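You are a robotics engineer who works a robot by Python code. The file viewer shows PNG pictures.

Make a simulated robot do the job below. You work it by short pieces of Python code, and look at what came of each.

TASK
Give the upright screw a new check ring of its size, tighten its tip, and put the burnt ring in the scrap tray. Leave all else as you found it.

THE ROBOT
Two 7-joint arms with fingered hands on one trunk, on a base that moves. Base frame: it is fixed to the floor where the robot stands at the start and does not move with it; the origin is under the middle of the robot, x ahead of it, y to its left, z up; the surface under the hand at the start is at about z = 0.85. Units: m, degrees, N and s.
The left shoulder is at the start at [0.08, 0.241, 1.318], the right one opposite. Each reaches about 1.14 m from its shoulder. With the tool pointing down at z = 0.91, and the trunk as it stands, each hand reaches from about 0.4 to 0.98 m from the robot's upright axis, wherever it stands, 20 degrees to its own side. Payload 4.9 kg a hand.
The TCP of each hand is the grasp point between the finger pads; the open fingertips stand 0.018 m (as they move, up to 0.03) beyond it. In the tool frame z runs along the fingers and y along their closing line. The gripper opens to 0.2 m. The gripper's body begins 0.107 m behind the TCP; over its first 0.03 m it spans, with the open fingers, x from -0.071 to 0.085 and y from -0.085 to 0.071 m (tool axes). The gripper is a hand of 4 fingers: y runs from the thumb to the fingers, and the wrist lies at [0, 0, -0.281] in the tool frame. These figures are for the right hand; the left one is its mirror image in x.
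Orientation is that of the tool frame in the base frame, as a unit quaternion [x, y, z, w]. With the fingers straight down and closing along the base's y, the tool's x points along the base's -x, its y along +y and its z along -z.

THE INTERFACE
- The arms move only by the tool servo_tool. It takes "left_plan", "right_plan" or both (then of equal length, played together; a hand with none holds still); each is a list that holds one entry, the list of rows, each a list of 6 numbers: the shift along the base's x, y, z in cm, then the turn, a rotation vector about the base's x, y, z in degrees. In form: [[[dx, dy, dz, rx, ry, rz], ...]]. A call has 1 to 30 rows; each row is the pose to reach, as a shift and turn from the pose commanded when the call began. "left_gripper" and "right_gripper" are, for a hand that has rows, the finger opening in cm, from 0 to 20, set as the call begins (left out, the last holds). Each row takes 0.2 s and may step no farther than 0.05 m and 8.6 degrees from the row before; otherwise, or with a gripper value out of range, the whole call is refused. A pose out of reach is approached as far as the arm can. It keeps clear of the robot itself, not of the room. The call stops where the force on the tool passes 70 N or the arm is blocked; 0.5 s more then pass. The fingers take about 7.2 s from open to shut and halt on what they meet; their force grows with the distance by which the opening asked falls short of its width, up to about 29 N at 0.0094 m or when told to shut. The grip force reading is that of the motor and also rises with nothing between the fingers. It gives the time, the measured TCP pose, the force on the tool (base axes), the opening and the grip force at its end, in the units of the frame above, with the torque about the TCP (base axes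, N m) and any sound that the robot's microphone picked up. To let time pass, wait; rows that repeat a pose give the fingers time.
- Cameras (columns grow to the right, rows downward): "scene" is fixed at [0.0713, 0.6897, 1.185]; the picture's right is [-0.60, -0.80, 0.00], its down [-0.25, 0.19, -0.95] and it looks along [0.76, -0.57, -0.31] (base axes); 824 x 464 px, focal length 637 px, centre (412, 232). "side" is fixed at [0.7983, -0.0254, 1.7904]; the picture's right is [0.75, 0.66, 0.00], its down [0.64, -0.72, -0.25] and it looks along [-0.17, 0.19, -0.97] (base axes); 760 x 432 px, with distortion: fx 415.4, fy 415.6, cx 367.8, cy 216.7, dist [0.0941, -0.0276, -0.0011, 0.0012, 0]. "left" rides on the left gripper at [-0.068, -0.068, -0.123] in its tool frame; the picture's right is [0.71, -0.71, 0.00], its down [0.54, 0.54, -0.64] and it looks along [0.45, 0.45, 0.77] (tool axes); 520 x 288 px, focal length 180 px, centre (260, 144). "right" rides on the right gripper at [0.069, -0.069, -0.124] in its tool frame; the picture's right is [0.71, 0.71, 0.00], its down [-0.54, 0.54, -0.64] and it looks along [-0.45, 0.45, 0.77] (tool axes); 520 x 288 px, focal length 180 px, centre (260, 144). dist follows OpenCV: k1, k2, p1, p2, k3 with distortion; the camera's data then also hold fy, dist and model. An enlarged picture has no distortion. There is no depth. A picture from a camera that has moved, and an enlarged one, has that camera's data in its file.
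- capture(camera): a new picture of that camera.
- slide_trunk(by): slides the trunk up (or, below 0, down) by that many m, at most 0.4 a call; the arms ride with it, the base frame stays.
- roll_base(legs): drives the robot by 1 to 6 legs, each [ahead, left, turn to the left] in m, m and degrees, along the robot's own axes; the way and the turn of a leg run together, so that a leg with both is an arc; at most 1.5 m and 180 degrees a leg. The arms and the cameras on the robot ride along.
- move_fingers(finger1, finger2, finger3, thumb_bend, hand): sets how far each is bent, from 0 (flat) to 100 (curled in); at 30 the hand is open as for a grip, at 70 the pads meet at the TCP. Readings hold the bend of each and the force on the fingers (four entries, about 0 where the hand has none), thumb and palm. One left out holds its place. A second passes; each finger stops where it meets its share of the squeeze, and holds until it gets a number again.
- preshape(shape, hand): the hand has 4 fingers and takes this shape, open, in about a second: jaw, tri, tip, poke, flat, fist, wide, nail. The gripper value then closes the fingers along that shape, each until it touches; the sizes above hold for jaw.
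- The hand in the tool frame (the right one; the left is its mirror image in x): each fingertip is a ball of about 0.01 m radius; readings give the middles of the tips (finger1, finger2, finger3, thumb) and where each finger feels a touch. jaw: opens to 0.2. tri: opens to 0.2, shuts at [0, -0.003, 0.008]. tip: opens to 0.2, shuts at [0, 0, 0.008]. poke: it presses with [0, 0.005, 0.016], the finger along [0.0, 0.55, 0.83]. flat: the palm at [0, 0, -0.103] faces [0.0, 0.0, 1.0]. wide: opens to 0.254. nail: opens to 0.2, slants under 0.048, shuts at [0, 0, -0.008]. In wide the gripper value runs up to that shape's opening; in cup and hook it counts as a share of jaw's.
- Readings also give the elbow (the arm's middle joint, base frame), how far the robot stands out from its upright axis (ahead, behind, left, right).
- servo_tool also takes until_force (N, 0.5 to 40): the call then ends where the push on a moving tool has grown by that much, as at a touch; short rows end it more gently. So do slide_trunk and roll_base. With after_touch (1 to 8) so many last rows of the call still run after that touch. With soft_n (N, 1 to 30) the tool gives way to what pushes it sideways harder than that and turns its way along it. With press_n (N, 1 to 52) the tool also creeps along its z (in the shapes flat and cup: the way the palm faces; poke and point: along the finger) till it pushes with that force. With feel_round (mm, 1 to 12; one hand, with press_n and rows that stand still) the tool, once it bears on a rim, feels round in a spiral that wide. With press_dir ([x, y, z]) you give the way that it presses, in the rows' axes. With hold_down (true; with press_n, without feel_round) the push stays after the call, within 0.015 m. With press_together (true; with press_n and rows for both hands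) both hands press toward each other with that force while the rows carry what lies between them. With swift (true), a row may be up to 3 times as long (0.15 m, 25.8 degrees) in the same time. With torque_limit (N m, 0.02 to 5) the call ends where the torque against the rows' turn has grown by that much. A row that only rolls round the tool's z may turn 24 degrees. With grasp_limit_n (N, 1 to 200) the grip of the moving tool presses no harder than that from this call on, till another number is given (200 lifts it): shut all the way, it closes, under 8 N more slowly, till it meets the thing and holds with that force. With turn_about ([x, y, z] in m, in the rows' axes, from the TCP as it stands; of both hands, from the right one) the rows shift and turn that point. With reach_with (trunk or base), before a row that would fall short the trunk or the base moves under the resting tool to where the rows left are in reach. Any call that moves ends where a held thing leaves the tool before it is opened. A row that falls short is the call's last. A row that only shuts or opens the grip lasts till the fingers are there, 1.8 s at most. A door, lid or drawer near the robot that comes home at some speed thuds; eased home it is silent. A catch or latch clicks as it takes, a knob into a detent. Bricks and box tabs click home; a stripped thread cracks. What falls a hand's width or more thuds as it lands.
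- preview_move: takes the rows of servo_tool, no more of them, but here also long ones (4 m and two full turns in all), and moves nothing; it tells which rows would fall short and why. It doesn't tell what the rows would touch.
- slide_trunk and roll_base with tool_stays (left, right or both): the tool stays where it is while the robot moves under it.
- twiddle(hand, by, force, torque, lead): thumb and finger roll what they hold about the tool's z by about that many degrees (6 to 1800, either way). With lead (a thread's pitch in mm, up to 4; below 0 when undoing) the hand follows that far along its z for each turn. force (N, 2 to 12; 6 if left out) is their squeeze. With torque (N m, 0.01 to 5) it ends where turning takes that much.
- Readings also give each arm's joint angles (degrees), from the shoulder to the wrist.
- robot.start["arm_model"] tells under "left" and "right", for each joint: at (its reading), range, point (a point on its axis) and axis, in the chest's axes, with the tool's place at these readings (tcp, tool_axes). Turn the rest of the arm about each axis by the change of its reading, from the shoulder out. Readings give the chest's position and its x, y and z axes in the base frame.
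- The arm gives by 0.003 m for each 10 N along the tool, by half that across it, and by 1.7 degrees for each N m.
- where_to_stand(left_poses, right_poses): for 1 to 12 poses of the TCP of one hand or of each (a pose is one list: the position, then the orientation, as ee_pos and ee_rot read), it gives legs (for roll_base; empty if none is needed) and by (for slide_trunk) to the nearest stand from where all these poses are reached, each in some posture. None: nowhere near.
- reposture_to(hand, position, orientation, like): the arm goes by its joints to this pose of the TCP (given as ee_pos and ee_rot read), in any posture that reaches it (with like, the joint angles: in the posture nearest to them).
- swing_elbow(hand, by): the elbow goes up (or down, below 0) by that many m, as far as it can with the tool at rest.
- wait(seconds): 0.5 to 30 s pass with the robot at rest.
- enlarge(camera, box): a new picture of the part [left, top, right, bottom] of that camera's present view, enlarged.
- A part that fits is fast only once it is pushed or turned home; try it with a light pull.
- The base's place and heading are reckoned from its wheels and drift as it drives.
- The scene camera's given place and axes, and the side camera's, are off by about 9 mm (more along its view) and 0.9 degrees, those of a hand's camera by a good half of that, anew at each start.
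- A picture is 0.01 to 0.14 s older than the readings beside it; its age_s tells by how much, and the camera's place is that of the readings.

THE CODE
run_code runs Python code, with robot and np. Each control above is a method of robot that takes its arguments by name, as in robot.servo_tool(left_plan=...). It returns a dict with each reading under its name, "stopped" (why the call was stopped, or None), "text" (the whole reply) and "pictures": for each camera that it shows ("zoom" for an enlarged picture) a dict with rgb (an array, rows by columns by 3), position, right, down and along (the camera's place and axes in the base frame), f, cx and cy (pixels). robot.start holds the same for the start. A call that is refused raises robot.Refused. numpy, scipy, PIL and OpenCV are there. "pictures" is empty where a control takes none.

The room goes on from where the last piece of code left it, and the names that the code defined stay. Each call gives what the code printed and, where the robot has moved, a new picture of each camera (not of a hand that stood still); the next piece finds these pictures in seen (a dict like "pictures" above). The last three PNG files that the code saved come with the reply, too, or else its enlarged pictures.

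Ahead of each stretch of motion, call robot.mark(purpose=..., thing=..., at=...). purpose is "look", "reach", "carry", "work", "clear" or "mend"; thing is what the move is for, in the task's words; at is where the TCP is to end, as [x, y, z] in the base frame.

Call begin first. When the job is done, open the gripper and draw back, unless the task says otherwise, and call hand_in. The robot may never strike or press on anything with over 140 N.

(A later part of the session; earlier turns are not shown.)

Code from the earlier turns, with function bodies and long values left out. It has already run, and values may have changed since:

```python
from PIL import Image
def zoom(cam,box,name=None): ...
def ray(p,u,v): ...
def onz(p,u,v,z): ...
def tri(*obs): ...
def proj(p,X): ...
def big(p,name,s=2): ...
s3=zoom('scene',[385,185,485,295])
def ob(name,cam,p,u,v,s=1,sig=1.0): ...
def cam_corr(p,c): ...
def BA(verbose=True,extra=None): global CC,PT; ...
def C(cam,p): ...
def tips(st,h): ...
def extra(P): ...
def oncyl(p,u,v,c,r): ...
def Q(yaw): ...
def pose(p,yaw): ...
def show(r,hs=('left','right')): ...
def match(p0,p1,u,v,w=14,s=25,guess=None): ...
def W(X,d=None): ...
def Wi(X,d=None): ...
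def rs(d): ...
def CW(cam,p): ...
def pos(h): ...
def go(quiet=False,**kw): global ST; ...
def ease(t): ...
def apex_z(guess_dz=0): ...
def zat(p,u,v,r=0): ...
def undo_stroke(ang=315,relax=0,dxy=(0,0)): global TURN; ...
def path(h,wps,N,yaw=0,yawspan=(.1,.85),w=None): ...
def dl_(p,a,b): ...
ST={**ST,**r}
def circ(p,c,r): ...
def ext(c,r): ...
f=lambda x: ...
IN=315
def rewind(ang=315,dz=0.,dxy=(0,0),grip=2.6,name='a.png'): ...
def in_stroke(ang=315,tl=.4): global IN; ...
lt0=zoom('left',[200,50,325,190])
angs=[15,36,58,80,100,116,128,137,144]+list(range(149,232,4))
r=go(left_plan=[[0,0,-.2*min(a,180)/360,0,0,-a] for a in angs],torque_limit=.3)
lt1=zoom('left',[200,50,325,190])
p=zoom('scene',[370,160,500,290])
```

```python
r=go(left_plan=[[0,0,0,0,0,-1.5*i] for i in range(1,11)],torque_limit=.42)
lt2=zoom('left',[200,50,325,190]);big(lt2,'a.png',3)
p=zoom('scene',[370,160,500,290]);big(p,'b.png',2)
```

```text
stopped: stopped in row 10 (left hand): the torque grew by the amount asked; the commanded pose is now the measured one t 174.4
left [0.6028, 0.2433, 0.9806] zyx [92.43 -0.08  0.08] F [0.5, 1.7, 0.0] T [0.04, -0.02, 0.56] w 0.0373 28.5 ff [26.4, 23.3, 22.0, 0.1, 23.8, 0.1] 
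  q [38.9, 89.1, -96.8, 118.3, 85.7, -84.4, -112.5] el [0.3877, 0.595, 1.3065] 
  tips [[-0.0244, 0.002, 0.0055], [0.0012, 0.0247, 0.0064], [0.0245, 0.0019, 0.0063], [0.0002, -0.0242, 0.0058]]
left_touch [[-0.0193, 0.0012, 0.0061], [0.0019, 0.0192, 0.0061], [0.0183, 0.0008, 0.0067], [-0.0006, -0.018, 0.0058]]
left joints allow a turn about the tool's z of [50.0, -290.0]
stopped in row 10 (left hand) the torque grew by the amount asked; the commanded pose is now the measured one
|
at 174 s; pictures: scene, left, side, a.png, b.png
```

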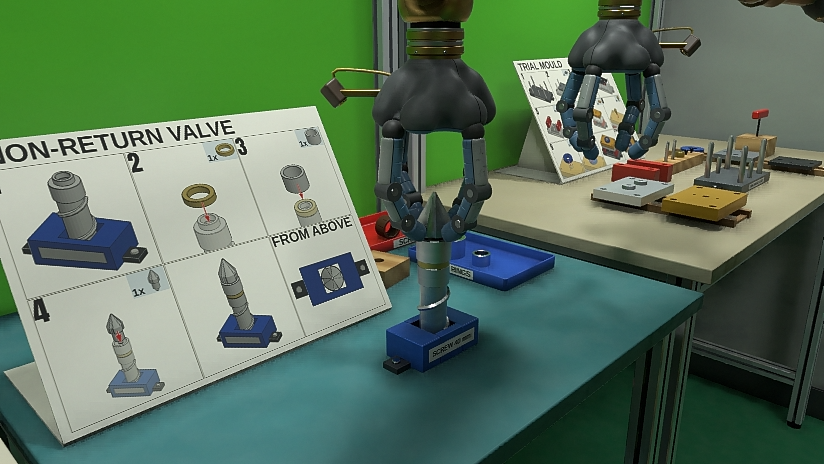

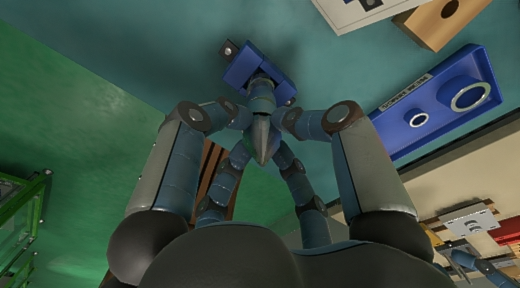

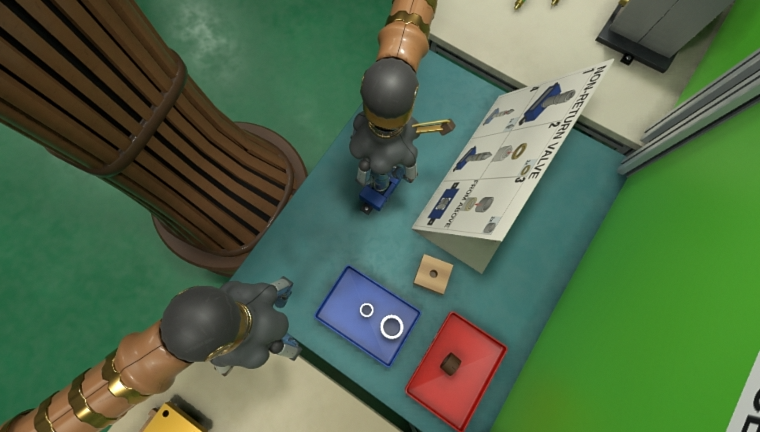

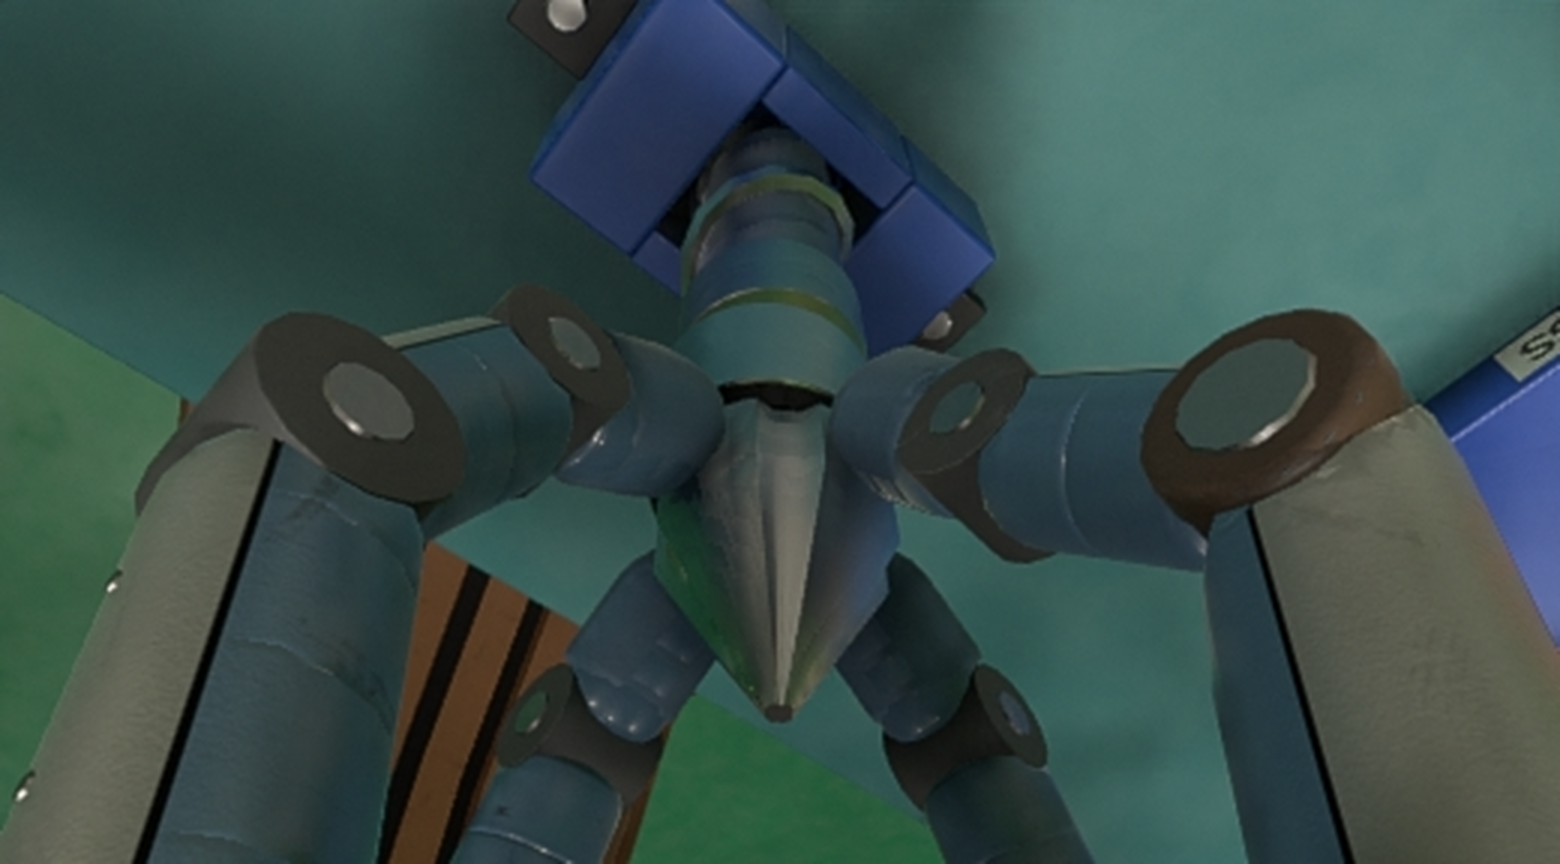

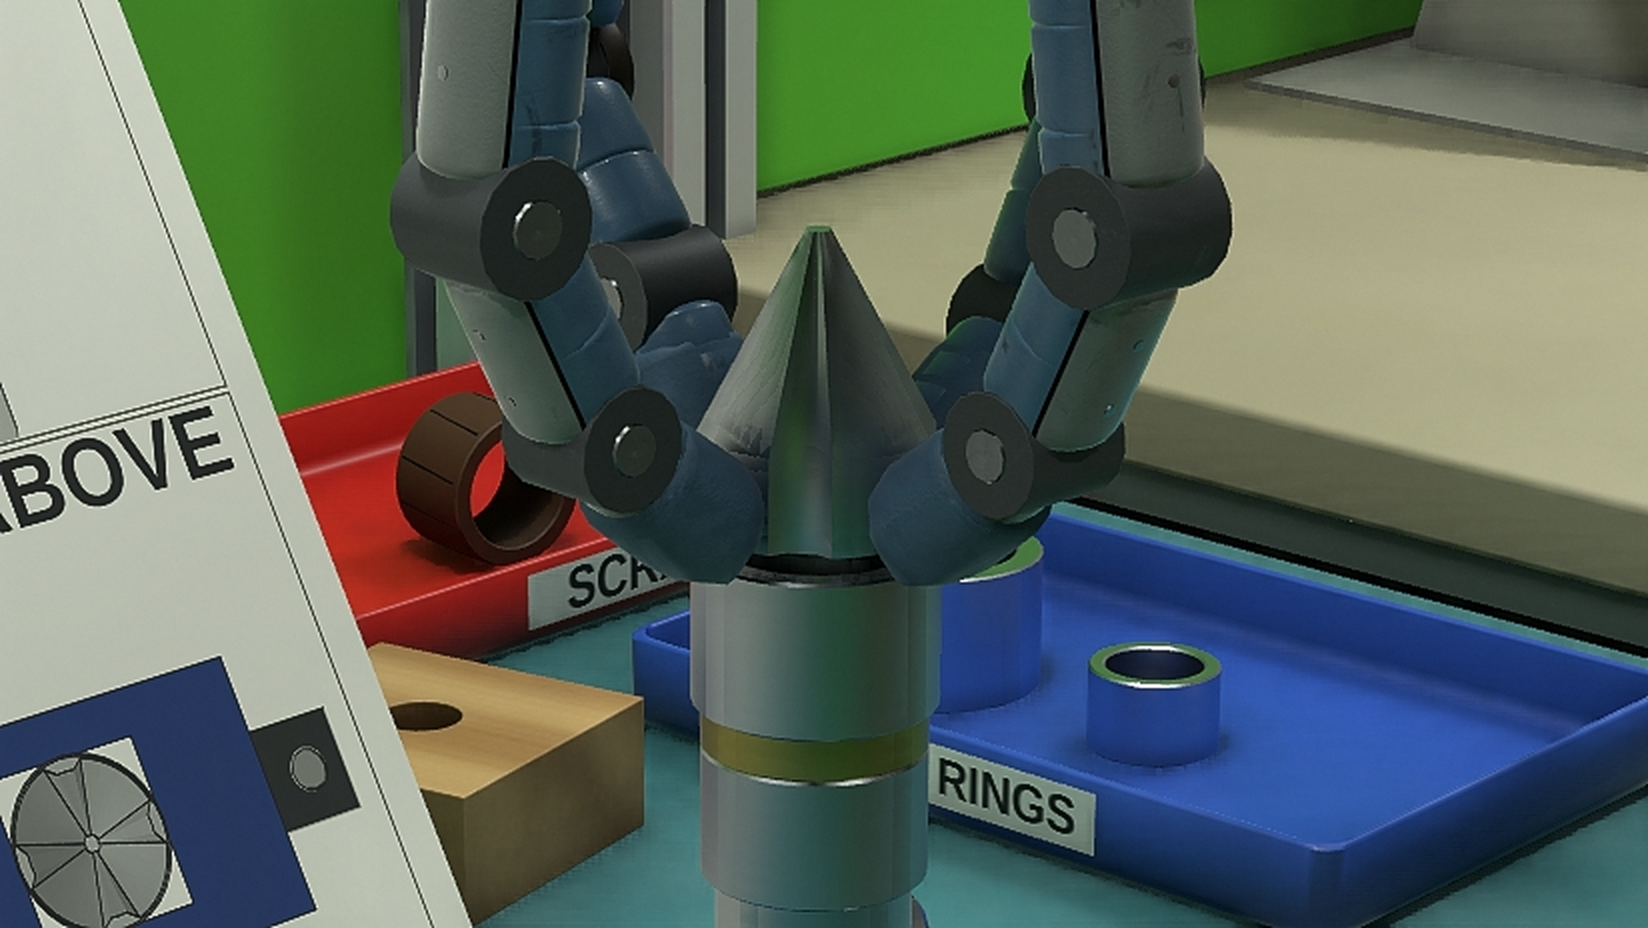

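```python
s3b=zoom('scene',[385,185,485,295])
a=Image.fromarray(s3['rgb'][15:55,385:435]).resize((600,480),Image.BICUBIC);b=Image.fromarray(s3b['rgb'][15:55,385:435]).resize((600,480),Image.BICUBIC)
im=Image.new('RGB',(1200,480));im.paste(a,(0,0));im.paste(b,(600,0));im.save('a.png')
for p in (s3,s3b): print(p['rgb'][24:34,406:413].mean((1,2)).round())
```

```text
[129. 135. 135. 139.  89.  92.  89. 132. 150. 140.]
[126. 133. 133. 141.  83.  90.  97.  65.  53.  55.]
at 174 s; pictures: a.png
```

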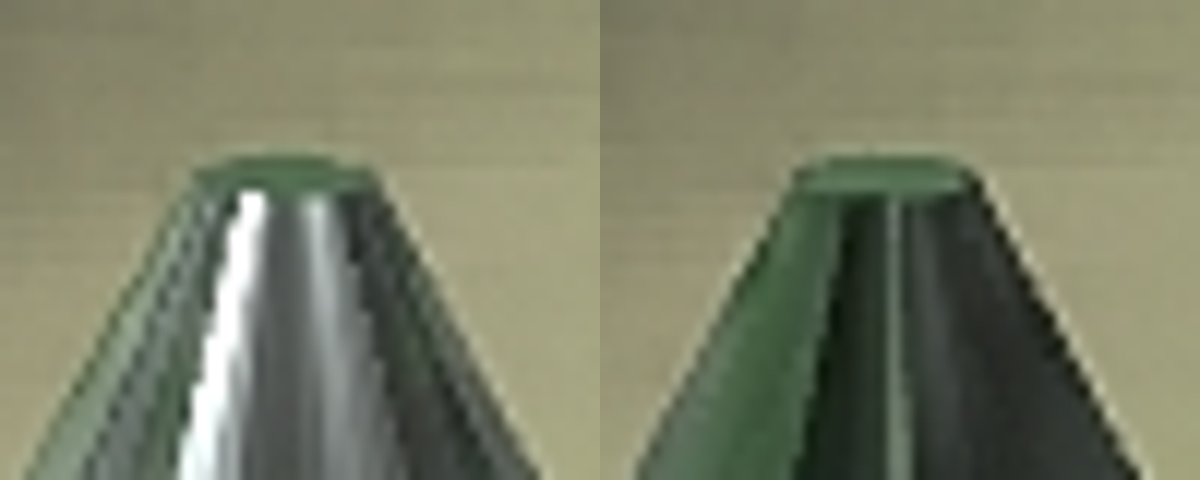

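```python
robot.mark(purpose='clear',thing='tip of the upright screw',at=[0.56,0.33,1.12])
r=go(True,left_plan=[[0]*6],left_gripper=5.5)
assert max(r['left_finger forces'])<1
p0=pos('left')
r=go(left_plan=path('left',[[p0[0],p0[1],1.06],[.56,.33,1.12]],12),left_gripper=11)
p=zoom('scene',[350,180,570,380]);big(p,'a.png',2)
p=zoom('side',[300,140,520,432]);big(p,'b.png',2)
```

```text
stopped: None t 179.2
left [0.5573, 0.3322, 1.121] zyx [91.3  -0.   -0.16] F [-0.4, 0.2, 0.7] T [0.02, -0.01, 0.01] w 0.1094 0.1 ff [0.0, 0.0, 0.0, 0.0, 0.0, 0.1] 
  q [53.0, 96.9, -82.3, 124.1, 99.9, -92.3, -121.4] el [0.2953, 0.6577, 1.3802] 
  tips [[-0.0656, 0.0002, 0.0076], [0.0003, 0.0645, 0.0081], [0.0651, -0.0001, 0.0081], [0.0, -0.063, 0.0084]]
left joints allow a turn about the tool's z of [50.0, -240.0]
|
at 179 s; pictures: scene, left, side, a.png, b.png
```

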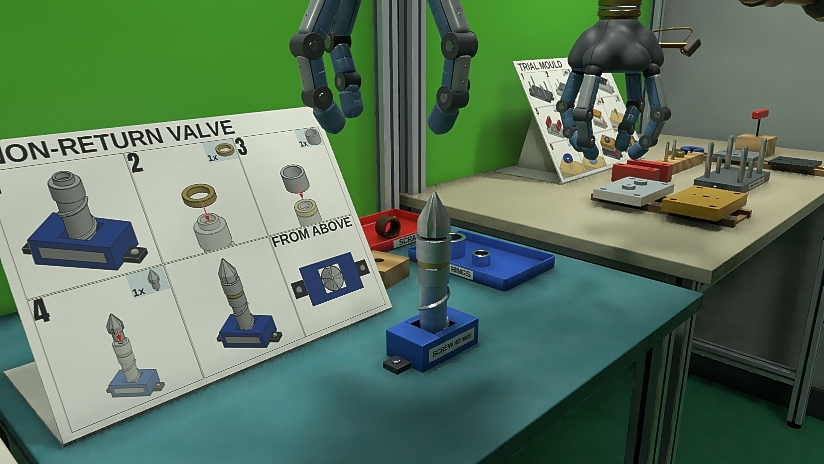

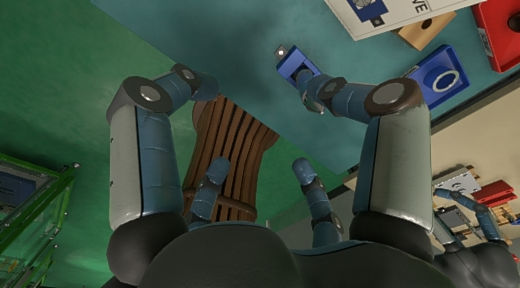

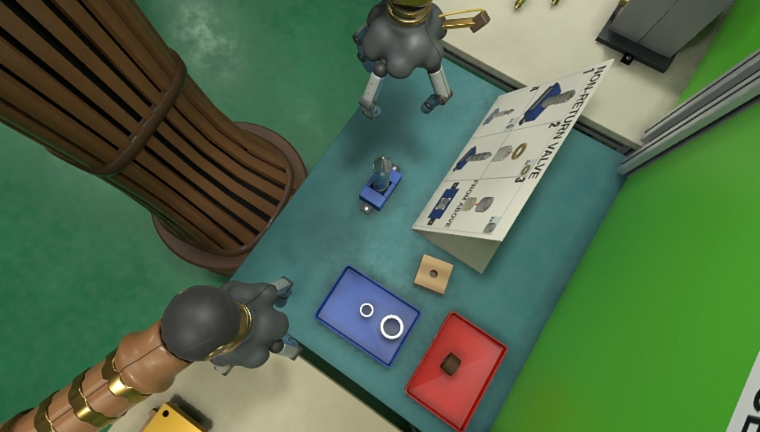

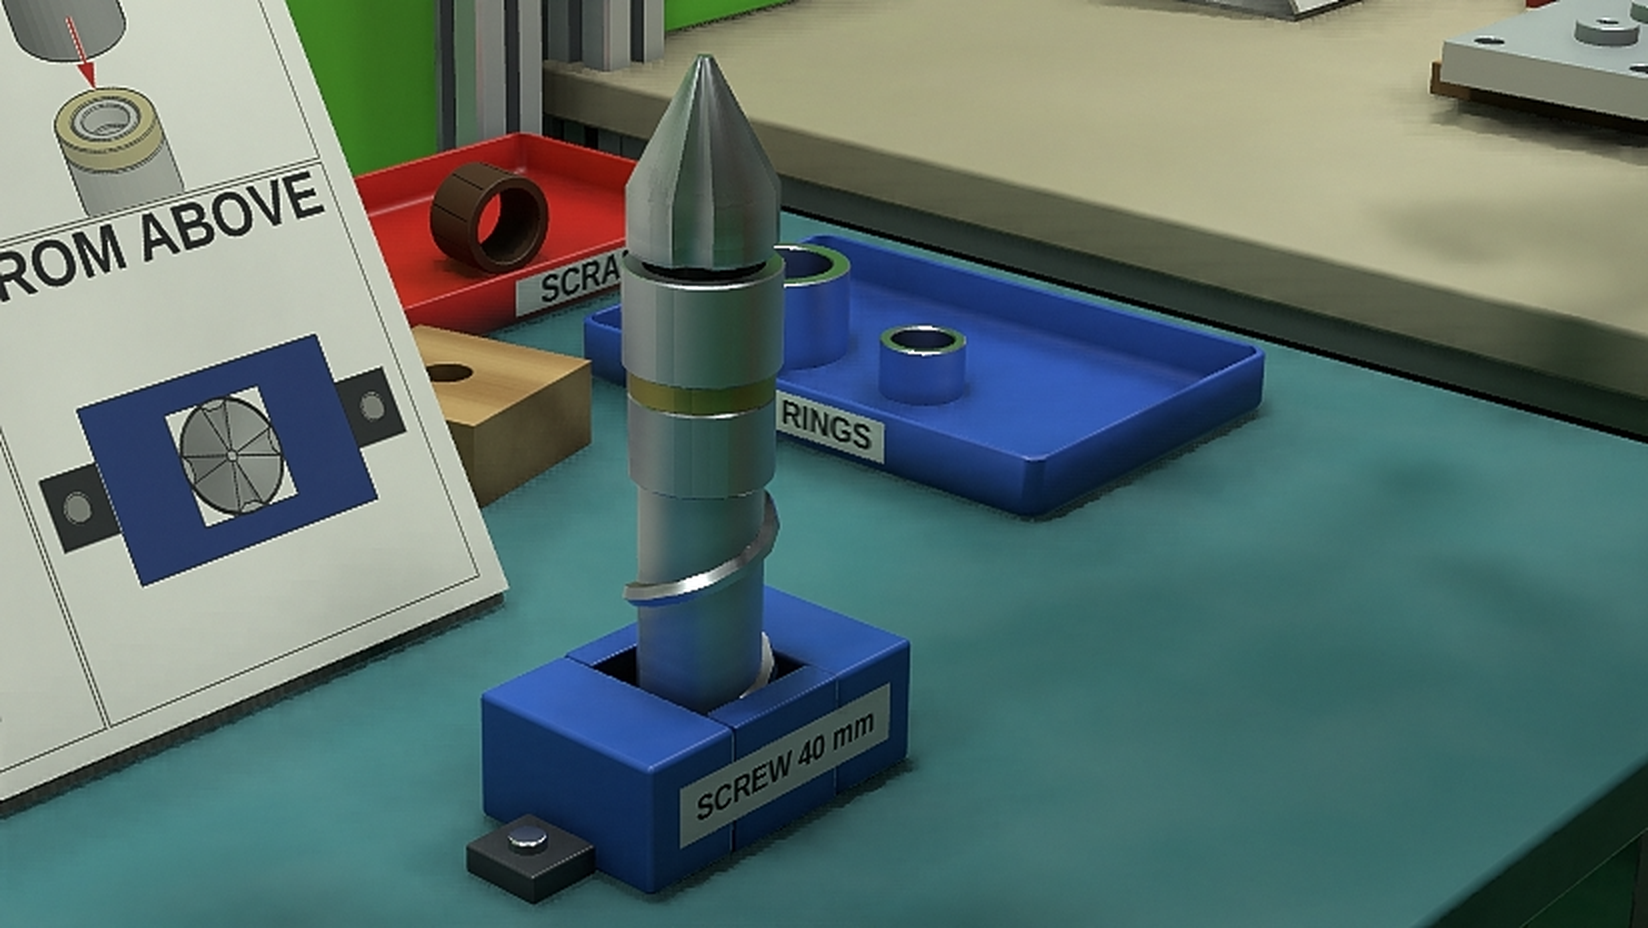

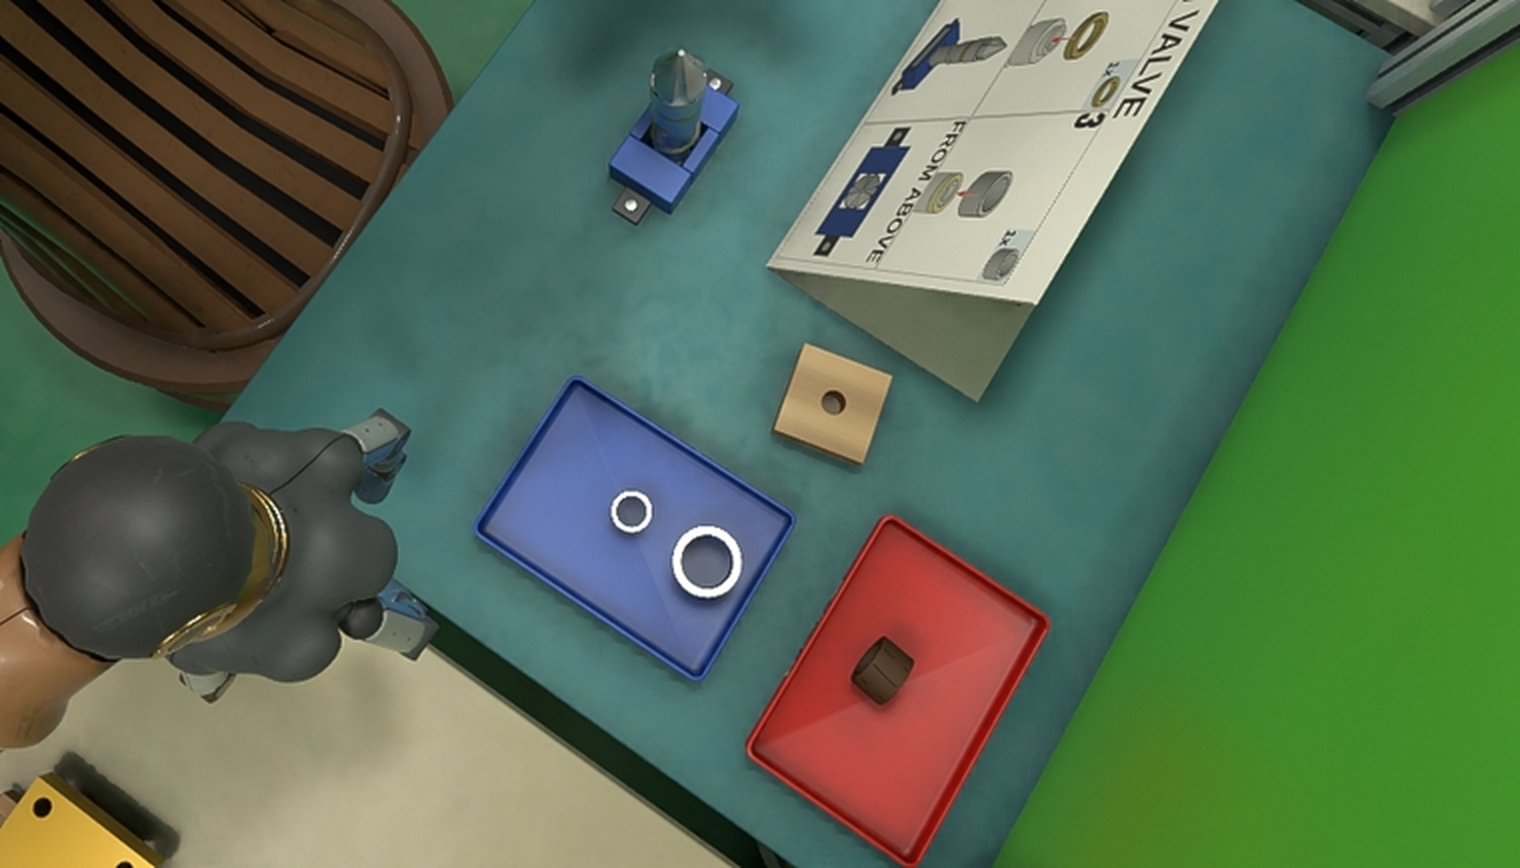

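Request:
hand_in()

```text
Handed in.
```

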